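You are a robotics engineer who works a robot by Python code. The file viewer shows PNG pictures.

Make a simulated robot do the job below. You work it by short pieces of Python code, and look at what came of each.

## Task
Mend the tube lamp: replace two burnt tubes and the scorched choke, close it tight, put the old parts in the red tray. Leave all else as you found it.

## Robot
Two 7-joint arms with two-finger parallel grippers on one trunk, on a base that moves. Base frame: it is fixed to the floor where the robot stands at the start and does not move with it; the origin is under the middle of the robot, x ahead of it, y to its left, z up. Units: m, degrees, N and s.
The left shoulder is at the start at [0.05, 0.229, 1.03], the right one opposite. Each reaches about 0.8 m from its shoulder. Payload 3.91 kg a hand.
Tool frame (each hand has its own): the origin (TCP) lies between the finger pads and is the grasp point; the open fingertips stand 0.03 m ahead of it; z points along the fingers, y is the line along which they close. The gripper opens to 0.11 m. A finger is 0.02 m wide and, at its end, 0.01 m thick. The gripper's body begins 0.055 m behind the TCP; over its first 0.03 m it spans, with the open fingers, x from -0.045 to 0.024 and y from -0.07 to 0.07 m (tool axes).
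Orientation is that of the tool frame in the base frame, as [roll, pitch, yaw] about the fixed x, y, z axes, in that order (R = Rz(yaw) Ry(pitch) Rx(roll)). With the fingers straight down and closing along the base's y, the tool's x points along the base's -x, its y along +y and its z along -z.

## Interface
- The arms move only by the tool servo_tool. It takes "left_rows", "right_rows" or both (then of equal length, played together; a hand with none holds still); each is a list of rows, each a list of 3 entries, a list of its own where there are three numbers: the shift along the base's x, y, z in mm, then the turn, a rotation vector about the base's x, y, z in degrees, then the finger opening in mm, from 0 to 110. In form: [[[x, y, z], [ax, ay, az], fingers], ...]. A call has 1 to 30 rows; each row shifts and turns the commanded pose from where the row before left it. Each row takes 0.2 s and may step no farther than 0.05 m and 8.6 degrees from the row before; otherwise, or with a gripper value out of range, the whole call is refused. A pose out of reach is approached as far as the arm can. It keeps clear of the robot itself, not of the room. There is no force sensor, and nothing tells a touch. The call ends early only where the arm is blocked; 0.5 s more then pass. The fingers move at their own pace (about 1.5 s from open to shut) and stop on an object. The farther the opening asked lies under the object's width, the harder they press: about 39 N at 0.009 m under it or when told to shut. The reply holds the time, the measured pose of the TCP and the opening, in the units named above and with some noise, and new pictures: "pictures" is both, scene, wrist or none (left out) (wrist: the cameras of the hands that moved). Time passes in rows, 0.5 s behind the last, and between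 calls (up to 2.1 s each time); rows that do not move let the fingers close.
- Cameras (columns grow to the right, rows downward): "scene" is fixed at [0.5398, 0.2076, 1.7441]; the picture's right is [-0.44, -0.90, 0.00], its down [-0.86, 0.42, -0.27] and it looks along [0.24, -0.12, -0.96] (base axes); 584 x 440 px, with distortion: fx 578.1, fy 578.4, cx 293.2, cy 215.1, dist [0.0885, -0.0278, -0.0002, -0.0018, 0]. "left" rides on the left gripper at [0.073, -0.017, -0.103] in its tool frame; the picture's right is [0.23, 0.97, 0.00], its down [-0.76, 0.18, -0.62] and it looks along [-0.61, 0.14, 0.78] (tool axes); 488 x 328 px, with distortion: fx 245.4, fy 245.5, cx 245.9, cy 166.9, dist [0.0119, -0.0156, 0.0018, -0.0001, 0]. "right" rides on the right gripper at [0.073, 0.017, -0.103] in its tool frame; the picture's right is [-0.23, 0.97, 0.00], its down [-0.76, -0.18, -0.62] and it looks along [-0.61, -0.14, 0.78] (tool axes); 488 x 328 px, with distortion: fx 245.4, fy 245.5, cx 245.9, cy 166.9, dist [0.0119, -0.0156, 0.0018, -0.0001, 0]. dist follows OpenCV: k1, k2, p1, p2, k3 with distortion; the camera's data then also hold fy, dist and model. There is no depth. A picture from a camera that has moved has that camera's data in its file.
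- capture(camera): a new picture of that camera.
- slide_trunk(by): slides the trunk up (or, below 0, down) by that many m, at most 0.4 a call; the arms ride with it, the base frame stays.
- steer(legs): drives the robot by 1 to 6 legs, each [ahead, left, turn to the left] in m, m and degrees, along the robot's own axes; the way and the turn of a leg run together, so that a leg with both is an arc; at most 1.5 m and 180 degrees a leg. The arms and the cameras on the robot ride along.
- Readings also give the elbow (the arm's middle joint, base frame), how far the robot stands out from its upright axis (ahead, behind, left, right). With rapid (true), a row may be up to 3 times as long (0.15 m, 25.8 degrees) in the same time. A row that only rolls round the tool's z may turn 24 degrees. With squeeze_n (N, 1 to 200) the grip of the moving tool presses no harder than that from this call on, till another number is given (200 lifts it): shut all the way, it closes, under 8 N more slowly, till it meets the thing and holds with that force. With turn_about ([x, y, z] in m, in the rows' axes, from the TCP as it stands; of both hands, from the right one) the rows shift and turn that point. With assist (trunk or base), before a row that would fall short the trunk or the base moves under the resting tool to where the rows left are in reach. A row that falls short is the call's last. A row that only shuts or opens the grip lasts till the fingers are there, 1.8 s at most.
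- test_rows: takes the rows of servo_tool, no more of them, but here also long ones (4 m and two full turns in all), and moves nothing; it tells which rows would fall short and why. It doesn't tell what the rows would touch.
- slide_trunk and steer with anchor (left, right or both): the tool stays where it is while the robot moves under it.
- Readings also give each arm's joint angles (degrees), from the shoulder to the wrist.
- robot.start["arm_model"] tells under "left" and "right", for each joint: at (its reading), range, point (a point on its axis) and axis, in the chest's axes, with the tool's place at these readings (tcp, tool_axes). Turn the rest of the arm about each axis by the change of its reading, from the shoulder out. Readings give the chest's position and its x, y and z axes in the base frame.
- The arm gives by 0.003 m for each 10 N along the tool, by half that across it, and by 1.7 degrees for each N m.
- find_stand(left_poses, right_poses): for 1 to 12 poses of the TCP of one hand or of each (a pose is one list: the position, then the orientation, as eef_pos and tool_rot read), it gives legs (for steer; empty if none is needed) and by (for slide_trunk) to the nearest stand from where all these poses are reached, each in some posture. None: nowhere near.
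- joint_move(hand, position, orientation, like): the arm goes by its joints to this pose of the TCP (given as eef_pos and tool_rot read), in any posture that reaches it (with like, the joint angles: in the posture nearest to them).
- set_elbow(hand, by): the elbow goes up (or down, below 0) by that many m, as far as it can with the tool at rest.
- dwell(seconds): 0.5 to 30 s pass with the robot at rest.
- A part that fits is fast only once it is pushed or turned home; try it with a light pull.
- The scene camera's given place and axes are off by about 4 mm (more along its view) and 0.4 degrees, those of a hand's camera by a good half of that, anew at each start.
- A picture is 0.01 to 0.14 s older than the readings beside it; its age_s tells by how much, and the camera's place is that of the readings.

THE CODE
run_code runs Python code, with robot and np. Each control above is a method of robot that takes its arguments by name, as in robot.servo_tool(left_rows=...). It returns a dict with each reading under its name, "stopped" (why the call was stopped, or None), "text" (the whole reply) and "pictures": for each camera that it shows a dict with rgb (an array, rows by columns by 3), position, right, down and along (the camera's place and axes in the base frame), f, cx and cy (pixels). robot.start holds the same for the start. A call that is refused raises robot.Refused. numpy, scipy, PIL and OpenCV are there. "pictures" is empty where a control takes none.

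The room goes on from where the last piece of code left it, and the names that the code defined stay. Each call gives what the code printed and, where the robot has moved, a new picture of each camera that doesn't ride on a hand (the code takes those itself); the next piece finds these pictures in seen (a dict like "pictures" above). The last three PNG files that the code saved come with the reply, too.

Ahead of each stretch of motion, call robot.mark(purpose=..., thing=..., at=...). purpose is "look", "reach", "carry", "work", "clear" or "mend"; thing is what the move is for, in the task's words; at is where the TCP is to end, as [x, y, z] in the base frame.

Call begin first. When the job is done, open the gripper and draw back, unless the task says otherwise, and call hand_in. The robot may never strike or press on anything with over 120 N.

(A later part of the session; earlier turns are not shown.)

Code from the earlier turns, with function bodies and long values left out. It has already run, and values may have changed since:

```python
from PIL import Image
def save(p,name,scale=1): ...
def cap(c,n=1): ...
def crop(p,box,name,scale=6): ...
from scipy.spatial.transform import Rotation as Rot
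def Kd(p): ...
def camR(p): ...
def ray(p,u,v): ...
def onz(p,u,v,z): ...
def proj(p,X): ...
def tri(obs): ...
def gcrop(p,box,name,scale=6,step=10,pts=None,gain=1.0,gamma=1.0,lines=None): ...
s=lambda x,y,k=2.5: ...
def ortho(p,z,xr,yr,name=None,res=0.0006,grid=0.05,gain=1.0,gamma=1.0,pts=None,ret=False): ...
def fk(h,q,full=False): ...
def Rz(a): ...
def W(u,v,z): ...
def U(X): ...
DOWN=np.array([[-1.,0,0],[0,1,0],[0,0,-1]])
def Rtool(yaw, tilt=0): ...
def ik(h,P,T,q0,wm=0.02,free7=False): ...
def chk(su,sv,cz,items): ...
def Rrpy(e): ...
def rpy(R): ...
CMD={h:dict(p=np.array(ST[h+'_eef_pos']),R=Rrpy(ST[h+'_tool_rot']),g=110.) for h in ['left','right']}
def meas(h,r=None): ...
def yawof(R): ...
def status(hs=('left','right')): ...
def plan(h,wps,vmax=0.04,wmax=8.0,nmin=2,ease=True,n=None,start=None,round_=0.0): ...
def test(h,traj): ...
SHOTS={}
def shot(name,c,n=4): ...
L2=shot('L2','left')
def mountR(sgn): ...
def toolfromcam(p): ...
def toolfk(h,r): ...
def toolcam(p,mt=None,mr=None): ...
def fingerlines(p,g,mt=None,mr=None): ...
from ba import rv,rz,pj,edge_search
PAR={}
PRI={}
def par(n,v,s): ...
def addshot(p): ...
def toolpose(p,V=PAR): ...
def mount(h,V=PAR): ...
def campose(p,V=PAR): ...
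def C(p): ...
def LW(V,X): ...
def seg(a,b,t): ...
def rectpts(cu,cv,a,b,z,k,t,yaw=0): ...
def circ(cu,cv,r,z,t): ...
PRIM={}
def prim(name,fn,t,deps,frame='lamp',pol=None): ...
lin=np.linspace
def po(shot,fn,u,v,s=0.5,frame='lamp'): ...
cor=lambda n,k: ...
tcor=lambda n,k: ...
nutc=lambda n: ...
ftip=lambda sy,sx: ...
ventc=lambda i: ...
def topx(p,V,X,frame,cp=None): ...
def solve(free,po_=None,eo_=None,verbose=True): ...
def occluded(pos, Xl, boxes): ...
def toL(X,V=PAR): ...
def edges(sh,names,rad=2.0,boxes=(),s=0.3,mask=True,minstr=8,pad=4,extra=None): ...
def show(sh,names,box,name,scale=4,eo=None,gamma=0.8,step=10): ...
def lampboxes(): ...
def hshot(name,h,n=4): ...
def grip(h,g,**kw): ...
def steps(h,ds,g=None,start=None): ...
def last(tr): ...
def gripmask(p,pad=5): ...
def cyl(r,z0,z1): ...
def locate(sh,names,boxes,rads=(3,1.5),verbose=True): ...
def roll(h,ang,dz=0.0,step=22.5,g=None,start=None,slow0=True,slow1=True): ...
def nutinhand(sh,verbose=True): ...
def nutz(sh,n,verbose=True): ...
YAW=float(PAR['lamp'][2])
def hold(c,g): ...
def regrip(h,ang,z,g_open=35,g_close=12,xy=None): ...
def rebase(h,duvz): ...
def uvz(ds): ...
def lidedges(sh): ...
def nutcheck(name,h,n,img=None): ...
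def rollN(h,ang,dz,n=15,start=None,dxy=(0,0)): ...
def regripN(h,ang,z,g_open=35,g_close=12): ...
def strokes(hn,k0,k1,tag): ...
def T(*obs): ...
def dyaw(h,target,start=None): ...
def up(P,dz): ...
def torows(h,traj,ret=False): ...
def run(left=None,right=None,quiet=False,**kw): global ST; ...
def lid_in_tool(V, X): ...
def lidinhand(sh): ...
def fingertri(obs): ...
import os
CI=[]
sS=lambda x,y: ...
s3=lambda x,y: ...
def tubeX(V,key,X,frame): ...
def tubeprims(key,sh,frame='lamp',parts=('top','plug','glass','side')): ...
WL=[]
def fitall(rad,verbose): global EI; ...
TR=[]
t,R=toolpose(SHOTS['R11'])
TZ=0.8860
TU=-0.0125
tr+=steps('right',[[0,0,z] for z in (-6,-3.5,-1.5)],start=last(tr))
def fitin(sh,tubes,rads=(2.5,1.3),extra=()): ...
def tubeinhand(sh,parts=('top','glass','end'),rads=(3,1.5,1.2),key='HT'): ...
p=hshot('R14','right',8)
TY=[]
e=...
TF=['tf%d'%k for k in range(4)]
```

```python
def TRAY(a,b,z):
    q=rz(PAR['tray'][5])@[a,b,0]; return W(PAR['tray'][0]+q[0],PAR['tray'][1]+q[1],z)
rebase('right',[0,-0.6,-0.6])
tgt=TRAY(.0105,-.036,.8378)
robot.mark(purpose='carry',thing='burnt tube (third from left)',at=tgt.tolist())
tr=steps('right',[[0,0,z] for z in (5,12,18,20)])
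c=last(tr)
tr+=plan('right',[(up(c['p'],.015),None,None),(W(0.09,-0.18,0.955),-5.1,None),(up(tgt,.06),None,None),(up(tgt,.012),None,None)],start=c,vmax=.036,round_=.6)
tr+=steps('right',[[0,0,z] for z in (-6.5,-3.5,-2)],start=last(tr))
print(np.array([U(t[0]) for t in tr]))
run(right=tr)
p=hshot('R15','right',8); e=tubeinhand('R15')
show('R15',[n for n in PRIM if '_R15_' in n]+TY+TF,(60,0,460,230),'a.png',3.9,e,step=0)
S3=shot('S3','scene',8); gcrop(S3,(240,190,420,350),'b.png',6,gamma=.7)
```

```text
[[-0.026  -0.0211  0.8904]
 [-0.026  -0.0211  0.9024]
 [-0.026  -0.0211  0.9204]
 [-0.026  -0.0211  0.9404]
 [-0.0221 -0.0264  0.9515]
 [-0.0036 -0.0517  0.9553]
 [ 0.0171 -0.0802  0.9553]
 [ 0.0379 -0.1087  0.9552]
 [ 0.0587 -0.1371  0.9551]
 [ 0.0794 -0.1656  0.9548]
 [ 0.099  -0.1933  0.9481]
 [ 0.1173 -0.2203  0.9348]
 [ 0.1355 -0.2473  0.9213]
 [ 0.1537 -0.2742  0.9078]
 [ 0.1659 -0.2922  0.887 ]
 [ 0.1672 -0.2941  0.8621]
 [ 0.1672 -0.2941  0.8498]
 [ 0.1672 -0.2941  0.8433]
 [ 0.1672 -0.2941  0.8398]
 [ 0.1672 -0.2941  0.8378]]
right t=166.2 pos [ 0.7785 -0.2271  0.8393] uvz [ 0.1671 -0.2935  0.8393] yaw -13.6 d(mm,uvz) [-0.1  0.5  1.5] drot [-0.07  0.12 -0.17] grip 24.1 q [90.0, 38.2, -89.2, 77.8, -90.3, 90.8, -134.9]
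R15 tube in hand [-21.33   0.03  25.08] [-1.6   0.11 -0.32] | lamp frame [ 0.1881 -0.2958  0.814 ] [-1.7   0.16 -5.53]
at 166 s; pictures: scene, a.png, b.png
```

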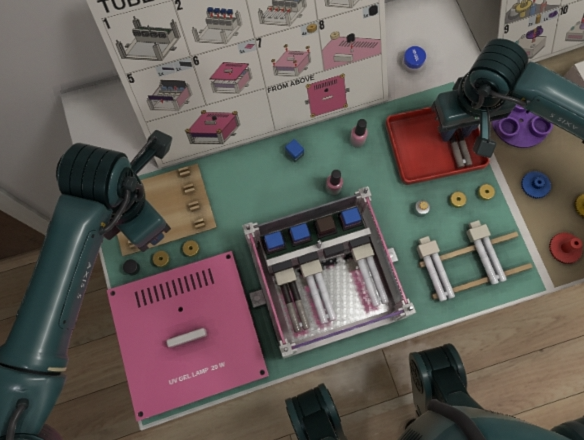

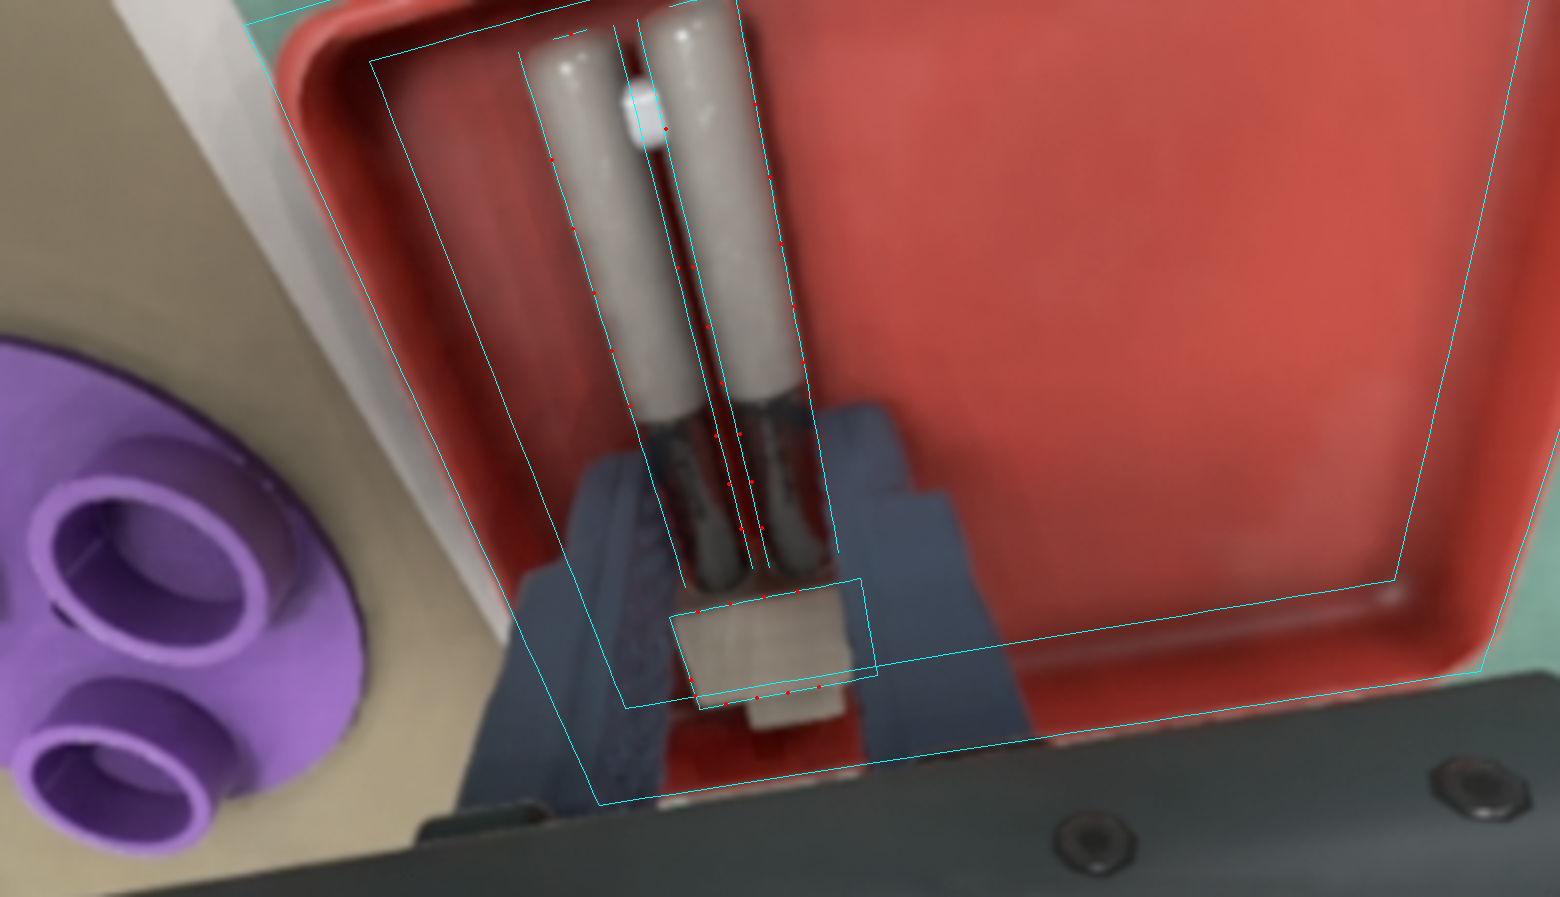

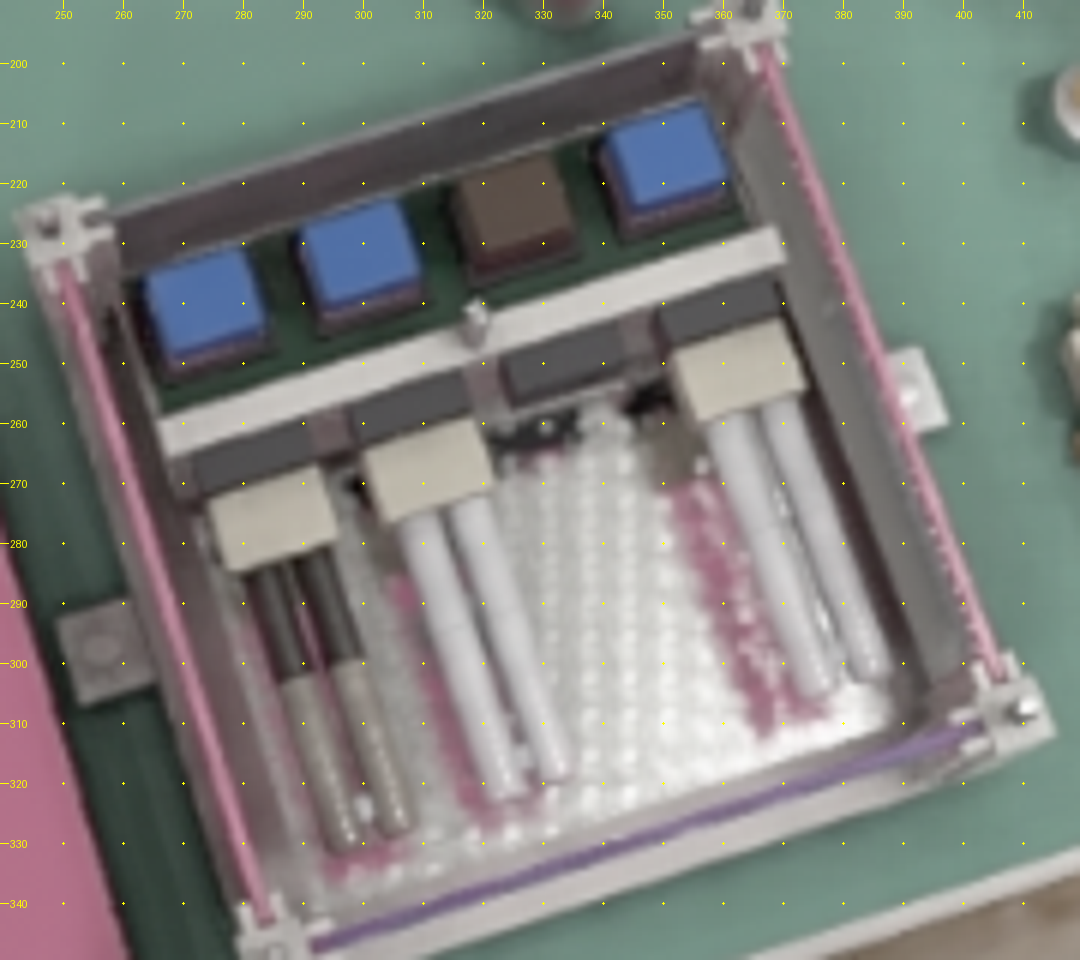

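```python
robot.mark(purpose='clear',thing='burnt tube (third from left)',at=up(tgt,.05).tolist())
run(right=hold(CMD['right'],33),quiet=True)
g2=W(-.0325,-.2619,0.8428)
robot.mark(purpose='reach',thing='spare tube',at=g2.tolist())
tr=plan('right',[(up(tgt,.045),None,33),(W(-.0325,-.2619,0.885),Rtool(YAW),35),(up(g2,.01),None,34)],vmax=.036,round_=.6)
tr+=steps('right',[[0,0,z] for z in (-6,-3,-1)],start=last(tr))
run(right=tr)
p=hshot('R16','right',8)
def fitspare(sh,keys,rads=(2.5,1.3)):
    for rad in rads:
        e=edges(sh,TR+['mat0','mat3'],rad=rad,pad=2)
        for k in keys: e+=edges(sh,tubeprims(k,sh,parts=('top','glass','plug','end')),rad=rad,pad=2)
        solve(['s'+sh],[],e,verbose=False)
    p=SHOTS[sh]; t,R=toolpose(p)
    print(sh,'n',sum(len(o['t']) for o in e),'tool uvz',U(t),'vs cmd mm',np.round(Rz(-YAW)@(t-p['cmd']['p'])*1000,2),np.round(Rot.from_matrix(R@p['cmd']['R'].T).as_rotvec(degrees=True),2))
    return e
e=fitspare('R16',['N1','N2']); PAR['HT'][:]=PRI['HT'][0]; tubeinhand('R16',parts=('top','glass','plug','end'))
show('R16',[n for n in PRIM if '_R16_' in n and n[0]=='N']+TR,(60,0,460,230),'a.png',3.9,e,step=0)
```

```text
right t=169.7 pos [ 0.5855 -0.1673  0.8435] uvz [-0.0325 -0.2623  0.8435] yaw -8.5 d(mm,uvz) [-0.  -0.4  0.7] drot [ 0.23  0.17 -0.17] grip 34.2 q [89.7, 56.3, -87.9, 128.2, -88.7, 91.5, -107.6]
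R16 n 138 tool uvz [-0.0326 -0.2623  0.8425] vs cmd mm [-0.1  -0.36 -0.27] [ 0.39  0.24 -0.14]
R16 tube in hand [-20.72   0.41  23.66] [-0.69  0.08 -0.04] | lamp frame [-0.012  -0.2618  0.8188] [-0.34  0.37 -0.18]
at 170 s; pictures: scene, a.png
```

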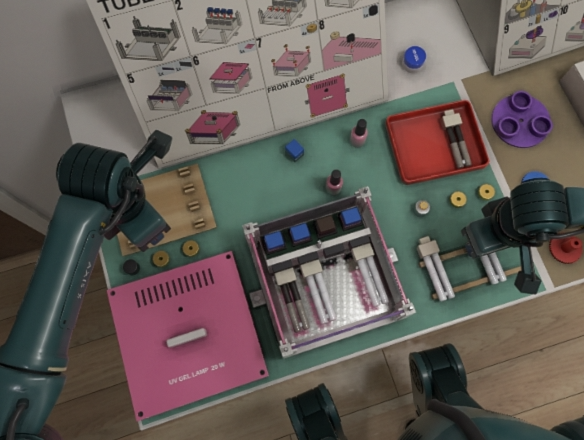

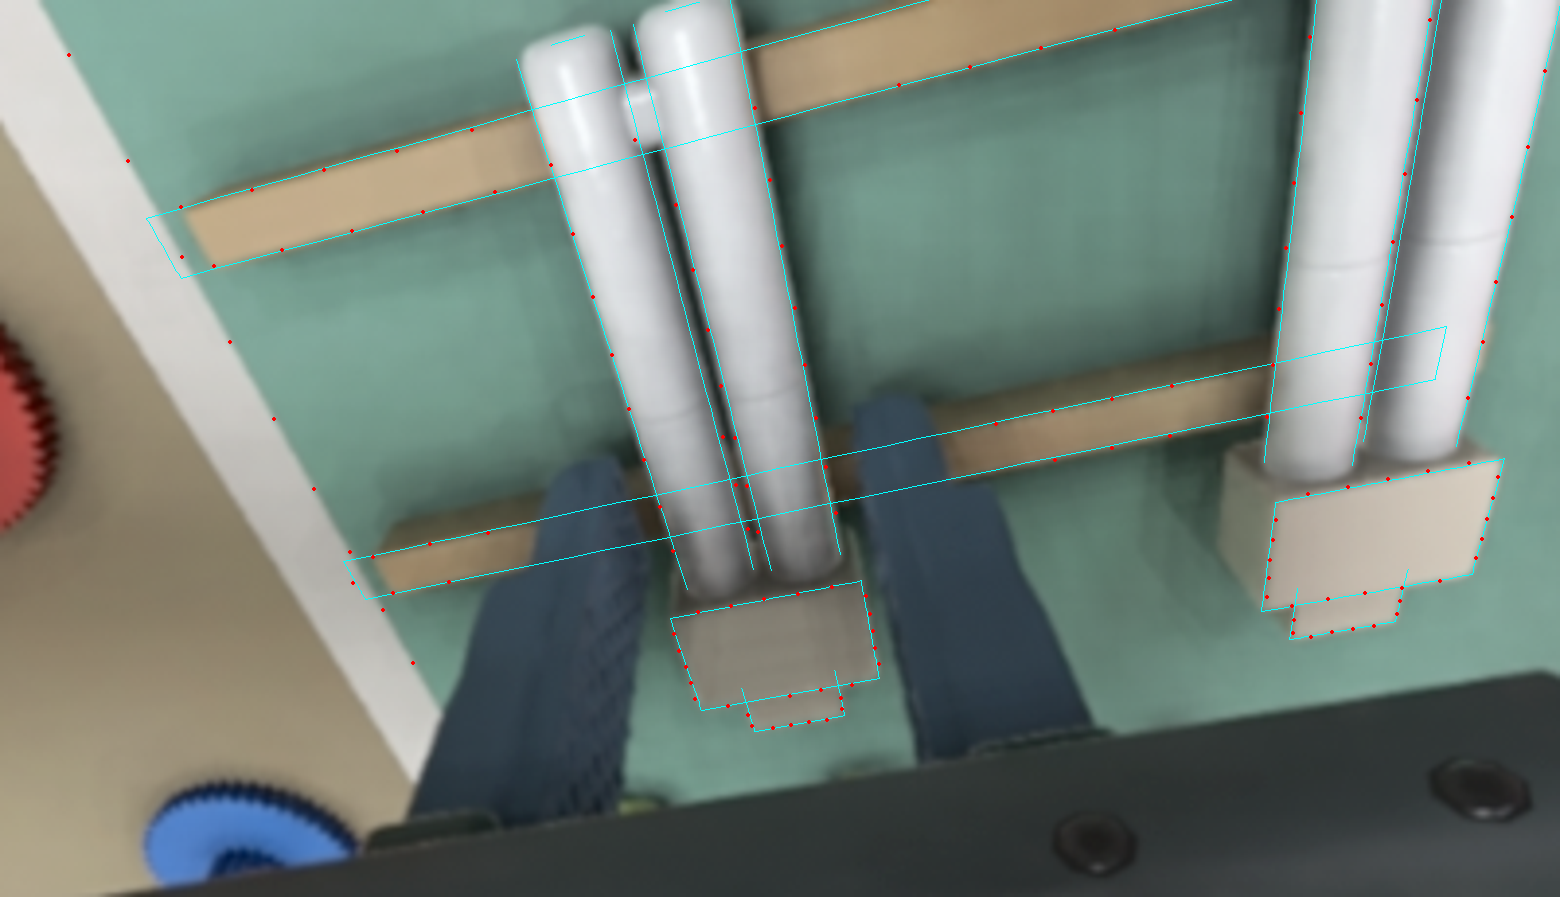

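```python
run(right=steps('right',uvz([[0,0.2,0]]),g=27)+steps('right',uvz([[0,0.2,0]]),g=0),squeeze_n=22)
p=hshot('R17','right',8); PAR['HT'][:]=PRI['HT'][0]; tubeinhand('R17',parts=('top','glass','plug','end'))
pre=W(-.0263,-.021,0.8855)
robot.mark(purpose='carry',thing='spare tube',at=pre.tolist())
tr=steps('right',[[0,0,z] for z in (5,12)])
c=last(tr)
tr+=plan('right',[(W(-.0325,-.25,0.92),None,None),(W(-.029,-.17,0.952),None,None),(W(-.0263,-.021,0.952),None,None),(up(pre,.045),None,None)],start=c,vmax=.036,round_=.6)
print(np.array([U(t[0]) for t in tr]))
run(right=tr)
p=hshot('R18','right',8); p['held']=np.array([[x,y,z] for x in (-.042,.064) for y in (-.016,.016) for z in (.016,.034)])
e=fitin('R18',['T1','T2','T4']); hd=p.pop('held'); e+=tubeinhand('R18',parts=('top','glass','plug','end')); p['held']=hd
show('R18',[n for n in PRIM if '_R18_' in n]+WL+CI,(60,0,460,230),'a.png',3.9,e,step=0)
```

```text
right t=170.8 pos [ 0.5855 -0.1656  0.8442] uvz [-0.0328 -0.2607  0.8442] yaw -8.5 d(mm,uvz) [-0.2  1.   1.4] drot [ 0.23  0.17 -0.17] grip 24.5 q [89.8, 56.1, -87.8, 128.1, -88.6, 91.6, -107.5]
R17 tube in hand [-20.68   0.31  24.5 ] [-0.1   0.39 -0.17] | lamp frame [-0.0124 -0.261   0.8199] [ 0.05  0.57 -0.34]
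[[-0.0326 -0.2617  0.8478]
 [-0.0326 -0.2617  0.8598]
 [-0.0326 -0.2585  0.8761]
 [-0.0324 -0.2509  0.9075]
 [-0.0316 -0.23    0.928 ]
 [-0.0303 -0.1993  0.9403]
 [-0.0291 -0.1681  0.95  ]
 [-0.0284 -0.1353  0.952 ]
 [-0.0278 -0.1022  0.952 ]
 [-0.0272 -0.0691  0.952 ]
 [-0.0266 -0.0369  0.951 ]
 [-0.0263 -0.0212  0.9419]
 [-0.0263 -0.021   0.9305]]
right t=173.9 pos [0.6257 0.0713 0.9324] uvz [-0.0273 -0.0204  0.9324] yaw -8.5 d(mm,uvz) [-1.1  0.5  1.9] drot [ 0.23  0.17 -0.17] grip 24.5 q [102.3, 8.5, -85.1, 100.1, -76.6, 94.1, -87.0]
R18 n 115 tool uvz [-0.0261 -0.0212  0.9314] vs cmd mm [ 0.19 -0.22  0.87] [ 0.21  0.16 -0.12]
R18 tube in hand [-21.35   0.37  25.21] [-1.32  0.22 -0.03] | lamp frame [-0.0048 -0.0208  0.9061] [-1.13  0.41 -0.15]
at 174 s; pictures: scene, a.png
```

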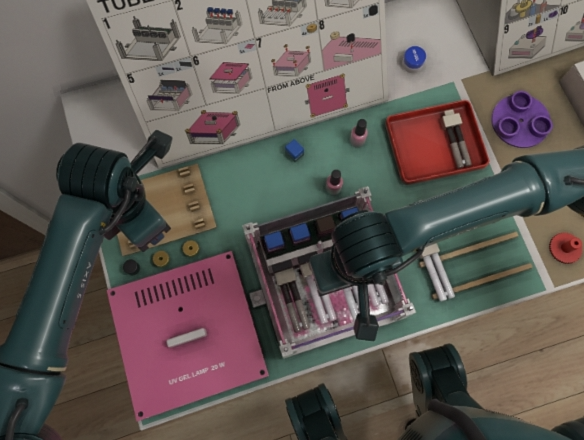

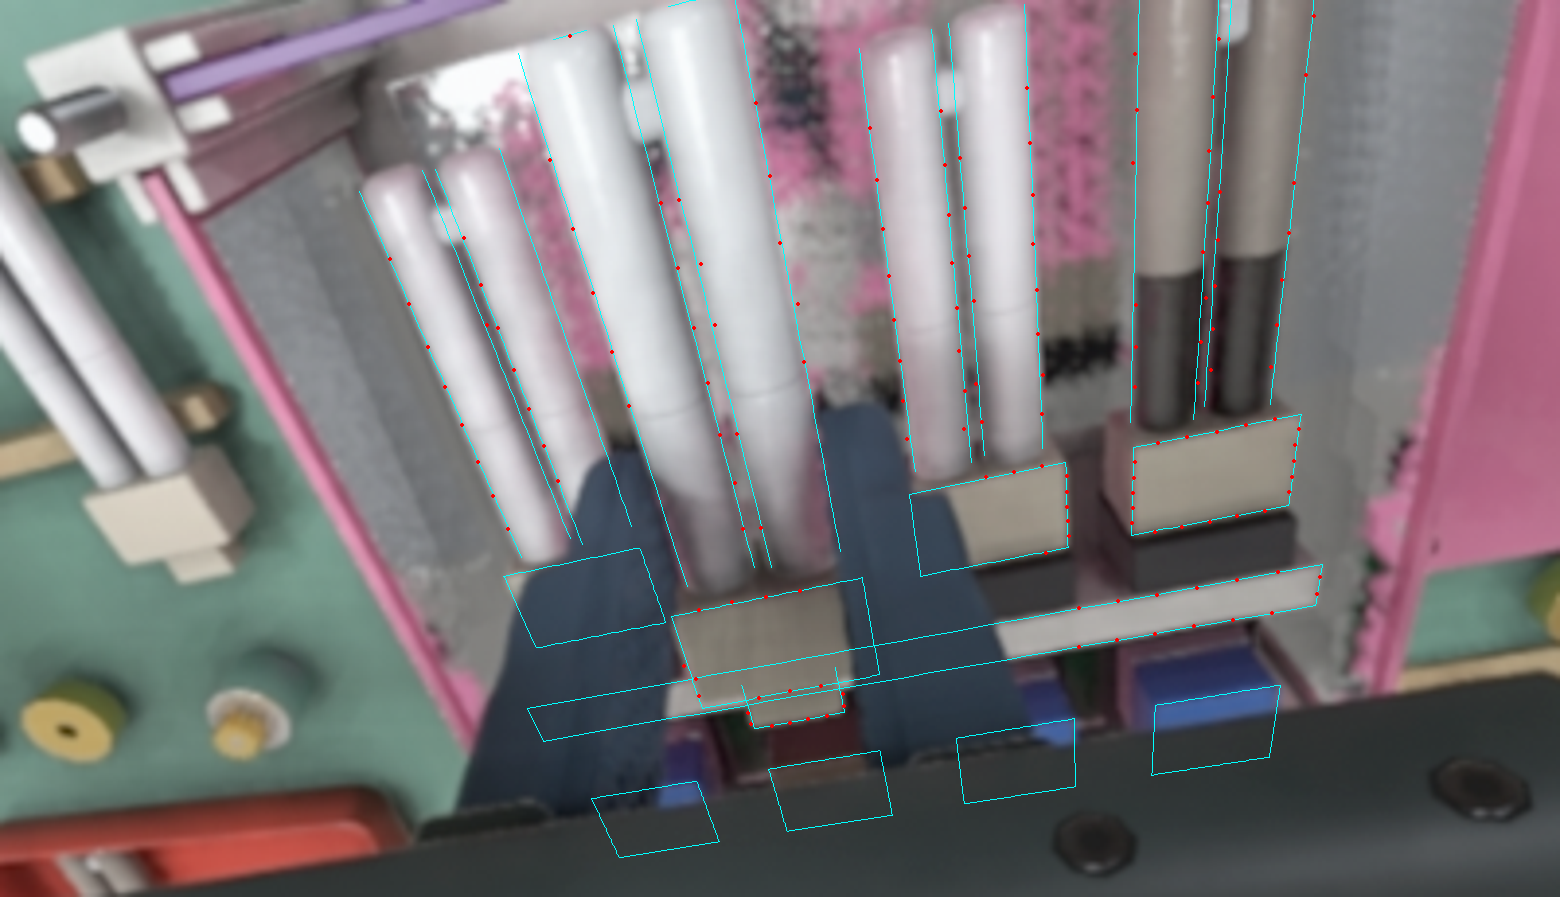

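```python
run(right=steps('right',[[0,0,z] for z in (-10,-15,-11,-6,-2.6,-1)]))
p=hshot('R19','right',8)
HELD=np.array([[x,y,z] for x in (-.042,.064) for y in (-.016,.016) for z in (.016,.034)])
def tubecheck(sh,others):
    p=SHOTS[sh]; p['held']=HELD; e=fitin(sh,others); p.pop('held'); e+=tubeinhand(sh,parts=('top','glass','plug','end')); return e
tubecheck('R14',['T1','T2','T4']); e=tubecheck('R19',['T1','T2','T4'])
im=[]
for sh in ('R14','R19'):
    gcrop(SHOTS[sh],(215,135,370,205),'t.png',9,gamma=.55); im.append(np.array(Image.open('t.png')))
Image.fromarray(np.vstack(im)).save('a.png'); os.remove('t.png')
```

```text
right t=175.5 pos [0.6261 0.0709 0.8857] uvz [-0.0269 -0.0208  0.8857] yaw -8.5 d(mm,uvz) [-0.6  0.2  0.8] drot [ 0.23  0.17 -0.17] grip 24.5 q [98.0, 8.7, -89.1, 102.0, -81.6, 90.2, -86.1]
R14 n 99 tool uvz [-0.0261 -0.0216  0.8851] vs cmd mm [-0.13 -1.13 -0.92] [0.36 0.11 0.15]
R14 tube in hand [-21.62   0.12  25.3 ] [-1.66  0.03 -0.35] | lamp frame [-0.0045 -0.0213  0.8597] [-1.31  0.19 -0.2 ]
R19 n 99 tool uvz [-0.026  -0.0207  0.8845] vs cmd mm [ 0.32  0.27 -0.4 ] [ 0.26  0.11 -0.01]
R19 tube in hand [-20.88   0.27  24.69] [-0.24  0.11 -0.14] | lamp frame [-0.0052 -0.0203  0.8598] [ 0.    0.26 -0.15]
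at 176 s; pictures: scene, a.png
```

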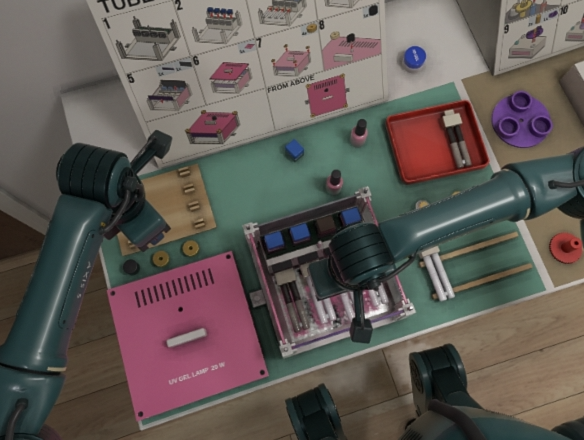

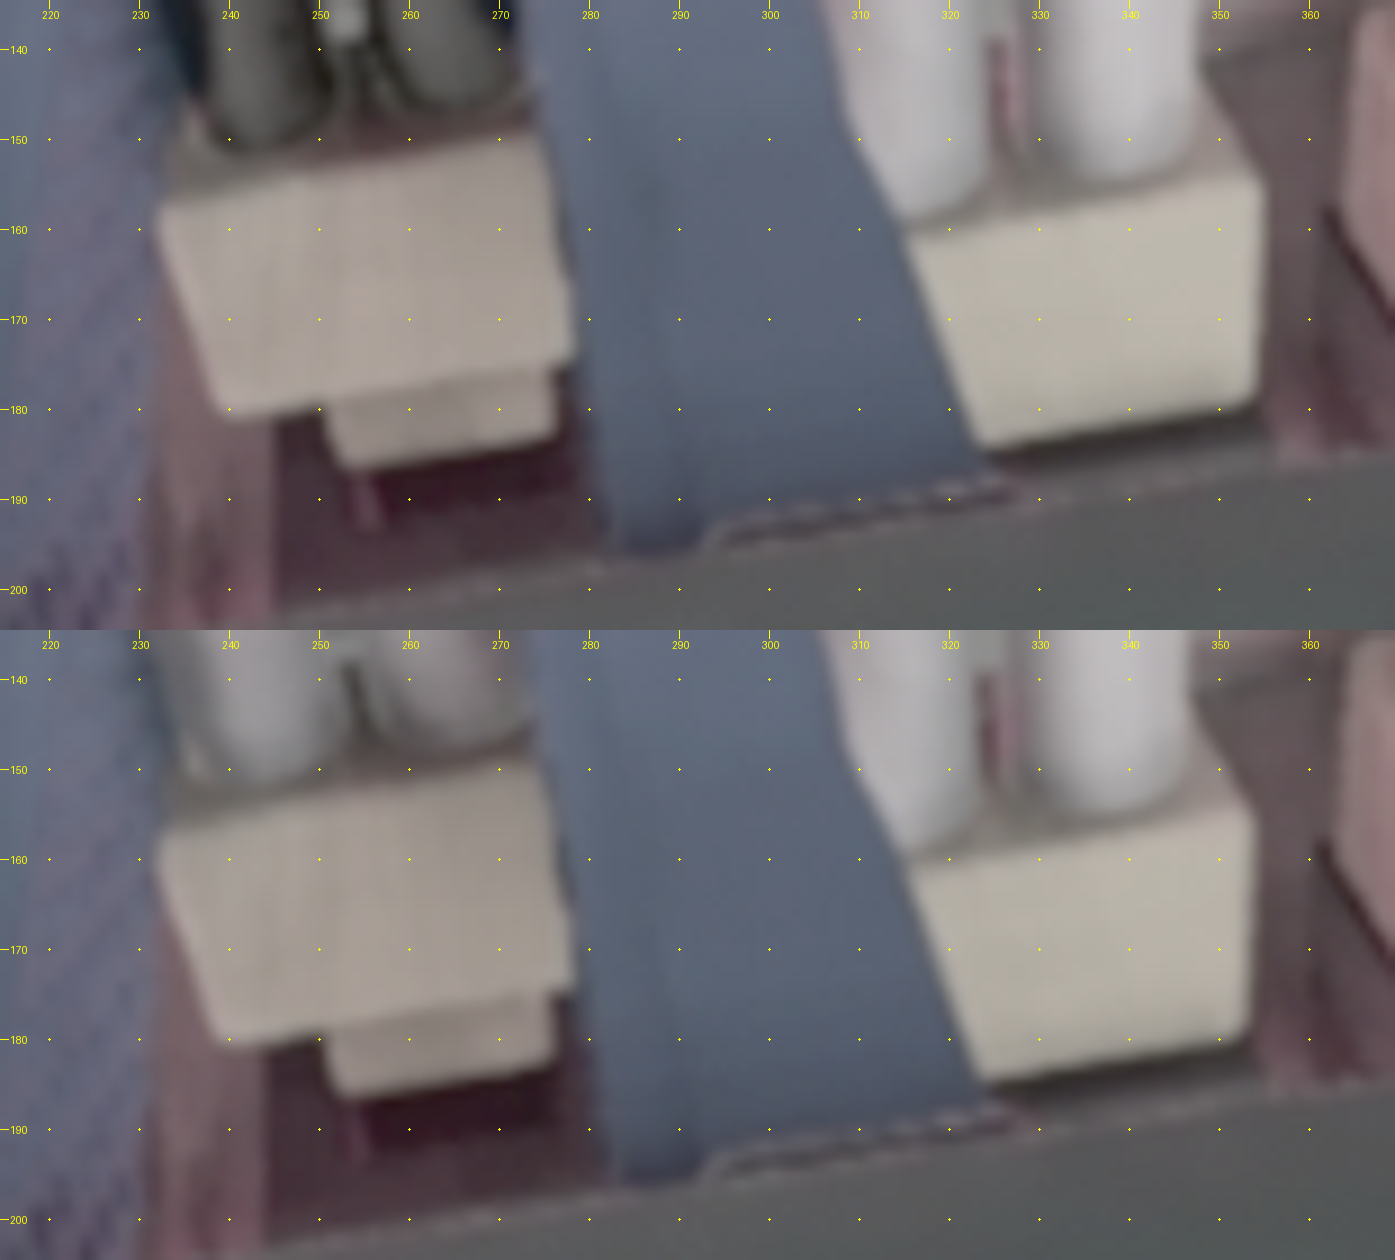

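```python
robot.mark(purpose='work',thing='spare tube',at=W(-.0115,-.021,.8855).tolist())
run(right=steps('right',uvz([[1.5,-0.5,0.8],[2,0,0],[2.5,0,0],[3,0,0],[3,0,0],[2.5,0,0],[1.5,0,0],[0.8,0,0]])))
p=hshot('R20','right',8); e=tubecheck('R20',['T1','T2','T4'])
im=[]
for sh in ('R13','R20'):
    gcrop(SHOTS[sh],(215,130,370,200),'t.png',9,gamma=.55); im.append(np.array(Image.open('t.png')))
Image.fromarray(np.vstack(im)).save('a.png'); os.remove('t.png')
```

```text
right t=177.3 pos [0.6402 0.0689 0.8867] uvz [-0.0127 -0.0207  0.8867] yaw -8.4 d(mm,uvz) [-3.2  0.7  1. ] drot [ 0.16  0.38 -0.07] grip 24.5 q [97.8, 8.6, -89.2, 99.0, -81.7, 90.6, -89.1]
R20 n 105 tool uvz [-0.0114 -0.0212  0.8854] vs cmd mm [-1.91  0.23 -0.31] [0.3  0.31 0.01]
R20 tube in hand [-20.74   0.24  24.61] [ 0.92  0.46 -0.21] | lamp frame [ 0.0092 -0.0208  0.8606] [ 1.17  0.81 -0.21]
at 177 s; pictures: scene, a.png
```

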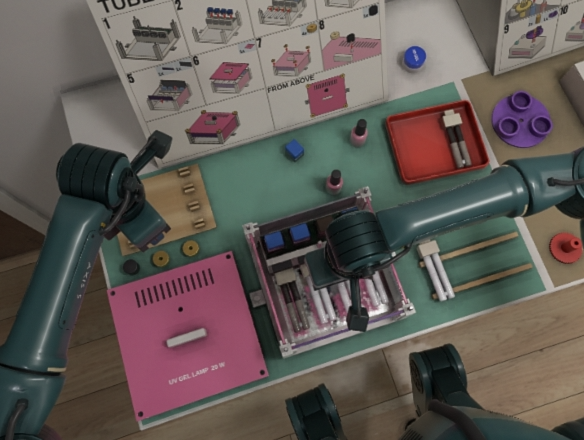

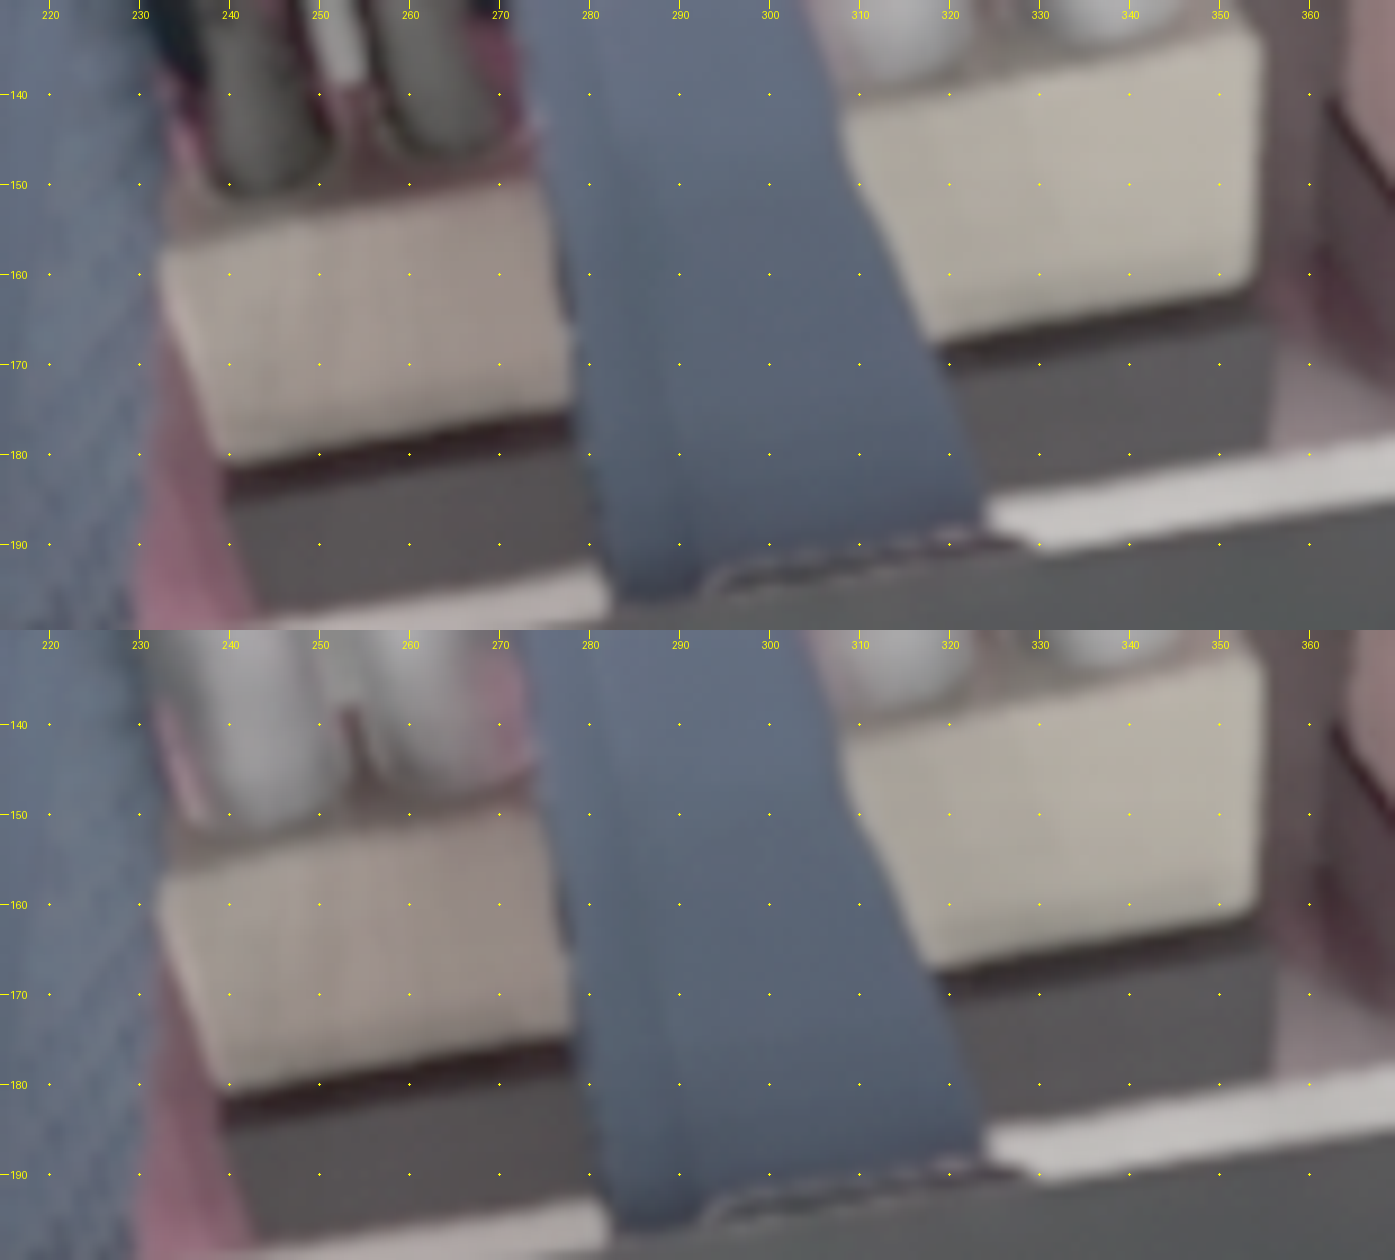

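```python
run(right=steps('right',uvz([[-1.8,0,0],[-1.3,0,0]])))
p=hshot('R21','right',8); e=tubecheck('R21',['T1','T2','T4'])
def cmpimg(shs,box,name,scale=9,gamma=.55):
    im=[]
    for sh in shs:
        gcrop(SHOTS[sh],box,'t.png',scale,gamma=gamma); im.append(np.array(Image.open('t.png')))
    Image.fromarray(np.vstack(im)).save(name); os.remove('t.png')
cmpimg(('R20','R21'),(215,130,370,200),'a.png')
```

```text
right t=177.8 pos [0.6402 0.0689 0.8867] uvz [-0.0127 -0.0207  0.8867] yaw -8.6 d(mm,uvz) [-0.1  0.8  1. ] drot [ 0.14  0.28 -0.27] grip 24.5 q [97.8, 8.7, -89.1, 99.2, -81.7, 90.6, -89.0]
R21 n 106 tool uvz [-0.0115 -0.0212  0.8854] vs cmd mm [ 1.09  0.26 -0.29] [ 0.31  0.25 -0.04]
R21 tube in hand [-20.73   0.28  24.58] [ 1.1   0.42 -0.18] | lamp frame [ 0.0091 -0.0208  0.8607] [ 1.36  0.72 -0.22]
at 178 s; pictures: scene, a.png
```

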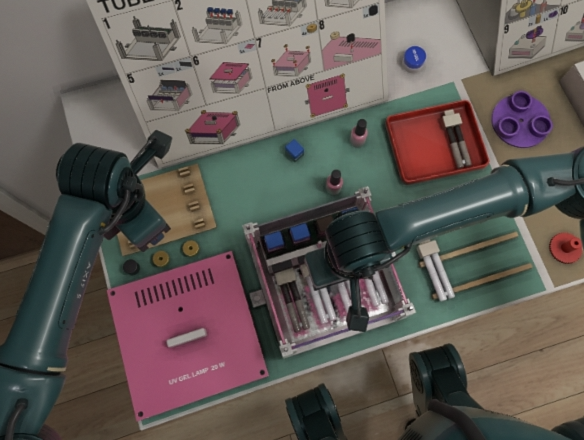

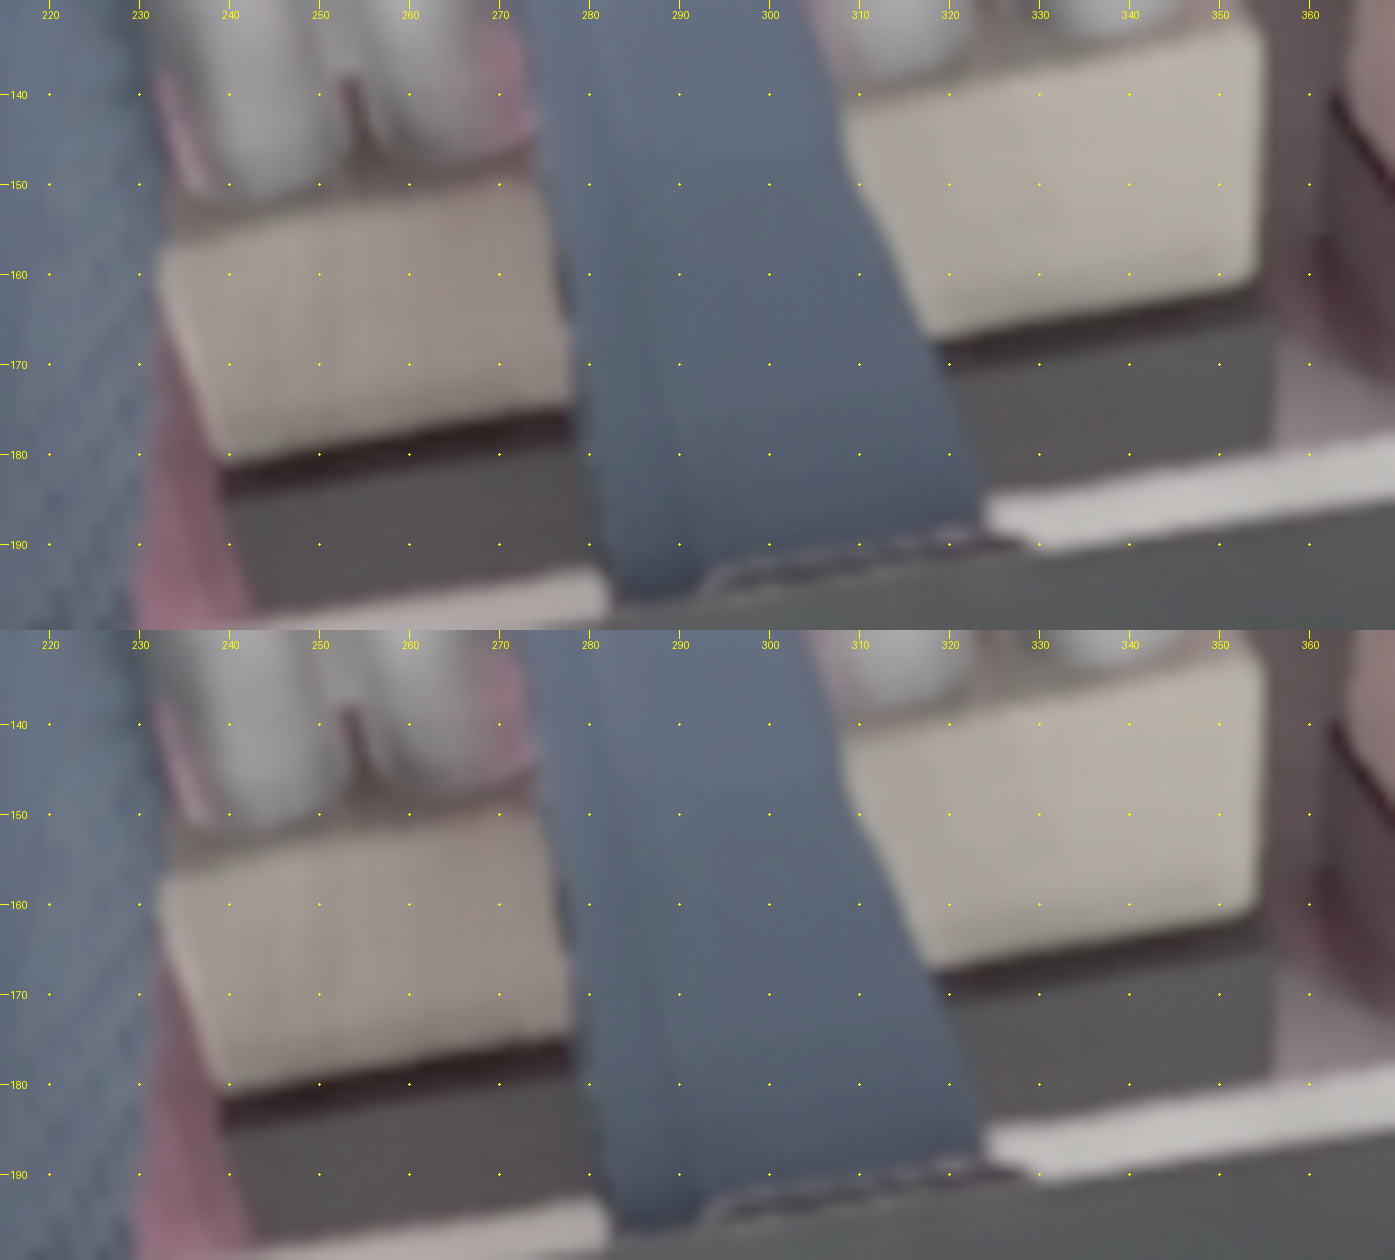

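```python
robot.mark(purpose='clear',thing='spare tube',at=W(-.0125,-.021,.92).tolist())
run(right=steps('right',uvz([[0.5,0,0]]),g=30),quiet=True)
robot.mark(purpose='reach',thing='burnt tube (leftmost)',at=W(-.0125,.063,.8858).tolist())
tr=plan('right',[(W(-.0125,-.0213,.925),None,30),(W(-.0125,.0625,.93),None,29),(W(-.0125,.0625,.912),None,29)],vmax=.026,round_=.55)
print(np.array([U(t[0]) for t in tr]))
run(right=tr)
p=hshot('R22','right',8)
e=fitin('R22',['T1','T2','T4'])
par('pan',[.0935,.0965,.886],[.002,.002,.003])
prim('panLi',lambda V,t:seg([-.078,V['pan'][0],V['pan'][2]],[.078,V['pan'][0],V['pan'][2]],t),lin(0,1,16),['pan'])
prim('panLo',lambda V,t:seg([-.078,V['pan'][1],V['pan'][2]],[.078,V['pan'][1],V['pan'][2]],t),lin(0,1,16),['pan'])
prim('panRi',lambda V,t:seg([-.078,-V['pan'][0],V['pan'][2]],[.078,-V['pan'][0],V['pan'][2]],t),lin(0,1,16),['pan'])
prim('panRo',lambda V,t:seg([-.078,-V['pan'][1],V['pan'][2]],[.078,-V['pan'][1],V['pan'][2]],t),lin(0,1,16),['pan'])
PN=['panLi','panLo','panRi','panRo']
for rad in (2,1.3):
    e2=sum([edges(sh,PN,rad=rad) for sh in ('S2','R11','R18','R22')],[]); solve(['pan'],[],e2)
show('R22',[n for n in PRIM if '_R22_' in n]+WL+CI+PN,(20,0,420,230),'a.png',3.9,e+e2,step=0)
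```

```text
[[-0.0122 -0.0214  0.8983]
 [-0.0124 -0.0179  0.9203]
 [-0.0125  0.0024  0.9264]
 [-0.0125  0.0276  0.9279]
 [-0.0125  0.0521  0.9287]
 [-0.0125  0.0625  0.9208]
 [-0.0125  0.0625  0.912 ]]
right t=180.3 pos [0.652  0.1515 0.9117] uvz [-0.0129  0.0627  0.9117] yaw -8.5 d(mm,uvz) [-0.4  0.2 -0.3] drot [ 0.14  0.28 -0.17] grip 30.2 q [100.4, -7.1, -87.1, 81.8, -79.6, 92.9, -90.1]
R22 n 139 tool uvz [-0.0126  0.0628  0.9117] vs cmd mm [-0.1   0.29 -0.27] [0.39 0.18 0.1 ]
pan [0.0933 0.0963 0.8844] +- [0.0001 0.0001 0.0001]
rms 2.4936170738917376
pan [0.0933 0.0963 0.8843] +- [0.0001 0.0001 0.0001]
rms 1.0497343138559656
at 180 s; pictures: scene, a.png
```

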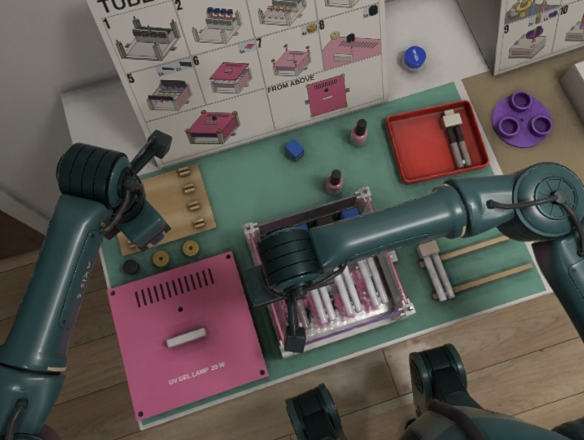

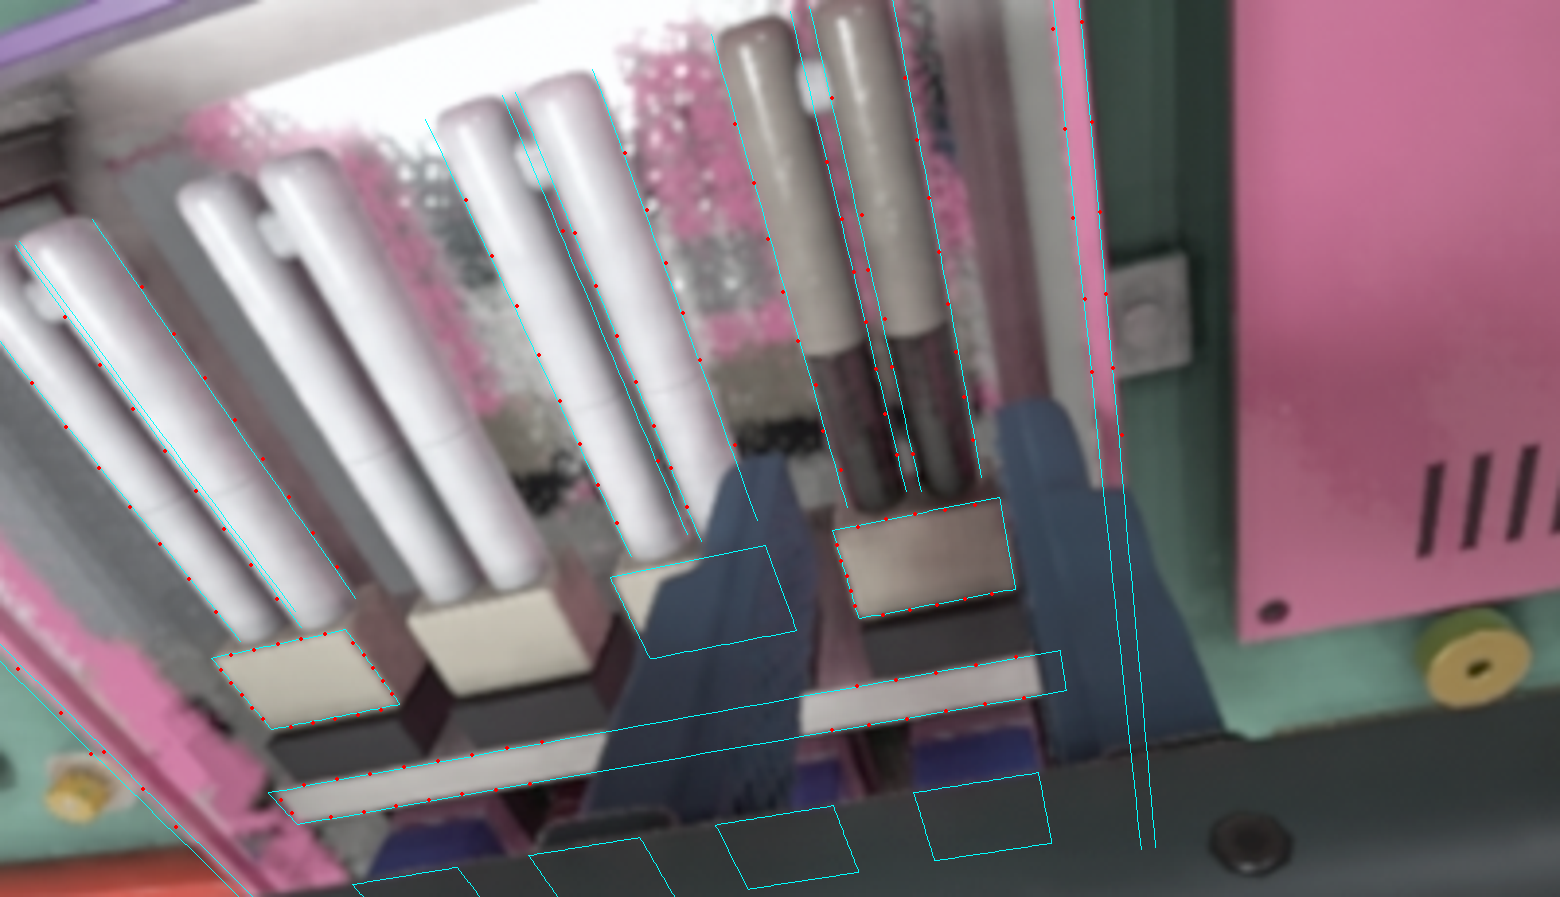

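```python
run(right=steps('right',uvz([[0,-0.8,-6],[0,0,-9],[0,0,-6],[0,0,-3.5],[0,0,-1.3]])))
p=hshot('R23','right',8); e=fitin('R23',['T1','T2','T4'],extra=PN)
t,R=toolpose(p); ok=abs(U(t)[1]-.0622)<.001 and abs(t[2]-.8858)<.0012
print(ok)
show('R23',[n for n in PRIM if '_R23_' in n]+WL+PN,(20,0,420,230),'a.png',3.9,e,step=0)
if ok:
    robot.mark(purpose='work',thing='burnt tube (leftmost)',at=W(TU-.0135,.063,TZ).tolist())
    run(right=steps('right',uvz([[0,0.6,0]]),g=26)+steps('right',uvz([[0,0.2,0]]),g=0),squeeze_n=22)
    p=hshot('R24','right',8); PAR['HT'][:]=PRI['HT'][0]; e=tubecheck('R24',['T2','T3','T4'])
    run(right=steps('right',uvz([[-x,0,0] for x in (1.5,2,2.5,3,3,1.5)])))
    p=hshot('R25','right',8); e=tubecheck('R25',['T2','T3','T4'])
    show('R25',[n for n in PRIM if '_R25_' in n]+WL+PN,(20,0,420,230),'b.png',3.9,e,step=0)
```

```text
right t=181.4 pos [0.6514 0.1516 0.8876] uvz [-0.0136  0.0627  0.8876] yaw -8.6 d(mm,uvz) [-1.   1.   1.4] drot [ 0.17  0.48 -0.27] grip 30.2 q [98.1, -6.7, -89.3, 83.2, -81.6, 90.6, -89.6]
R23 n 112 tool uvz [-0.0126  0.0613  0.8861] vs cmd mm [-0.1  -0.44 -0.11] [ 0.46  0.35 -0.07]
True
right t=182.6 pos [0.6522 0.1524 0.888 ] uvz [-0.0129  0.0636  0.888 ] yaw -8.6 d(mm,uvz) [-0.3  1.7  1.8] drot [ 0.45  0.34 -0.27] grip 23.8 q [98.1, -6.8, -89.2, 83.1, -81.7, 90.5, -89.7]
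R24 n 95 tool uvz [-0.0128  0.063   0.8876] vs cmd mm [-0.27  1.07  1.41] [ 0.38  0.23 -0.31]
R24 tube in hand [-21.82   0.3   25.56] [ 0.12 -0.96  0.19] | lamp frame [0.0089 0.0633 0.8619] [ 0.46 -0.68 -0.12]
right t=184.1 pos [0.6381 0.1527 0.8875] uvz [-0.0269  0.0619  0.8875] yaw -8.5 d(mm,uvz) [-0.8 -0.   1.3] drot [ 0.45  0.34 -0.17] grip 23.8 q [98.3, -6.5, -89.0, 86.0, -81.5, 90.3, -87.0]
R25 n 77 tool uvz [-0.0265  0.0618  0.8874] vs cmd mm [-0.43 -0.18  1.23] [ 0.37  0.17 -0.19]
R25 tube in hand [-22.05   0.21  25.9 ] [-0.16 -0.93  0.13] | lamp frame [-0.0046  0.0621  0.8614] [ 0.19 -0.7  -0.07]
at 184 s; pictures: scene, a.png, b.png
```

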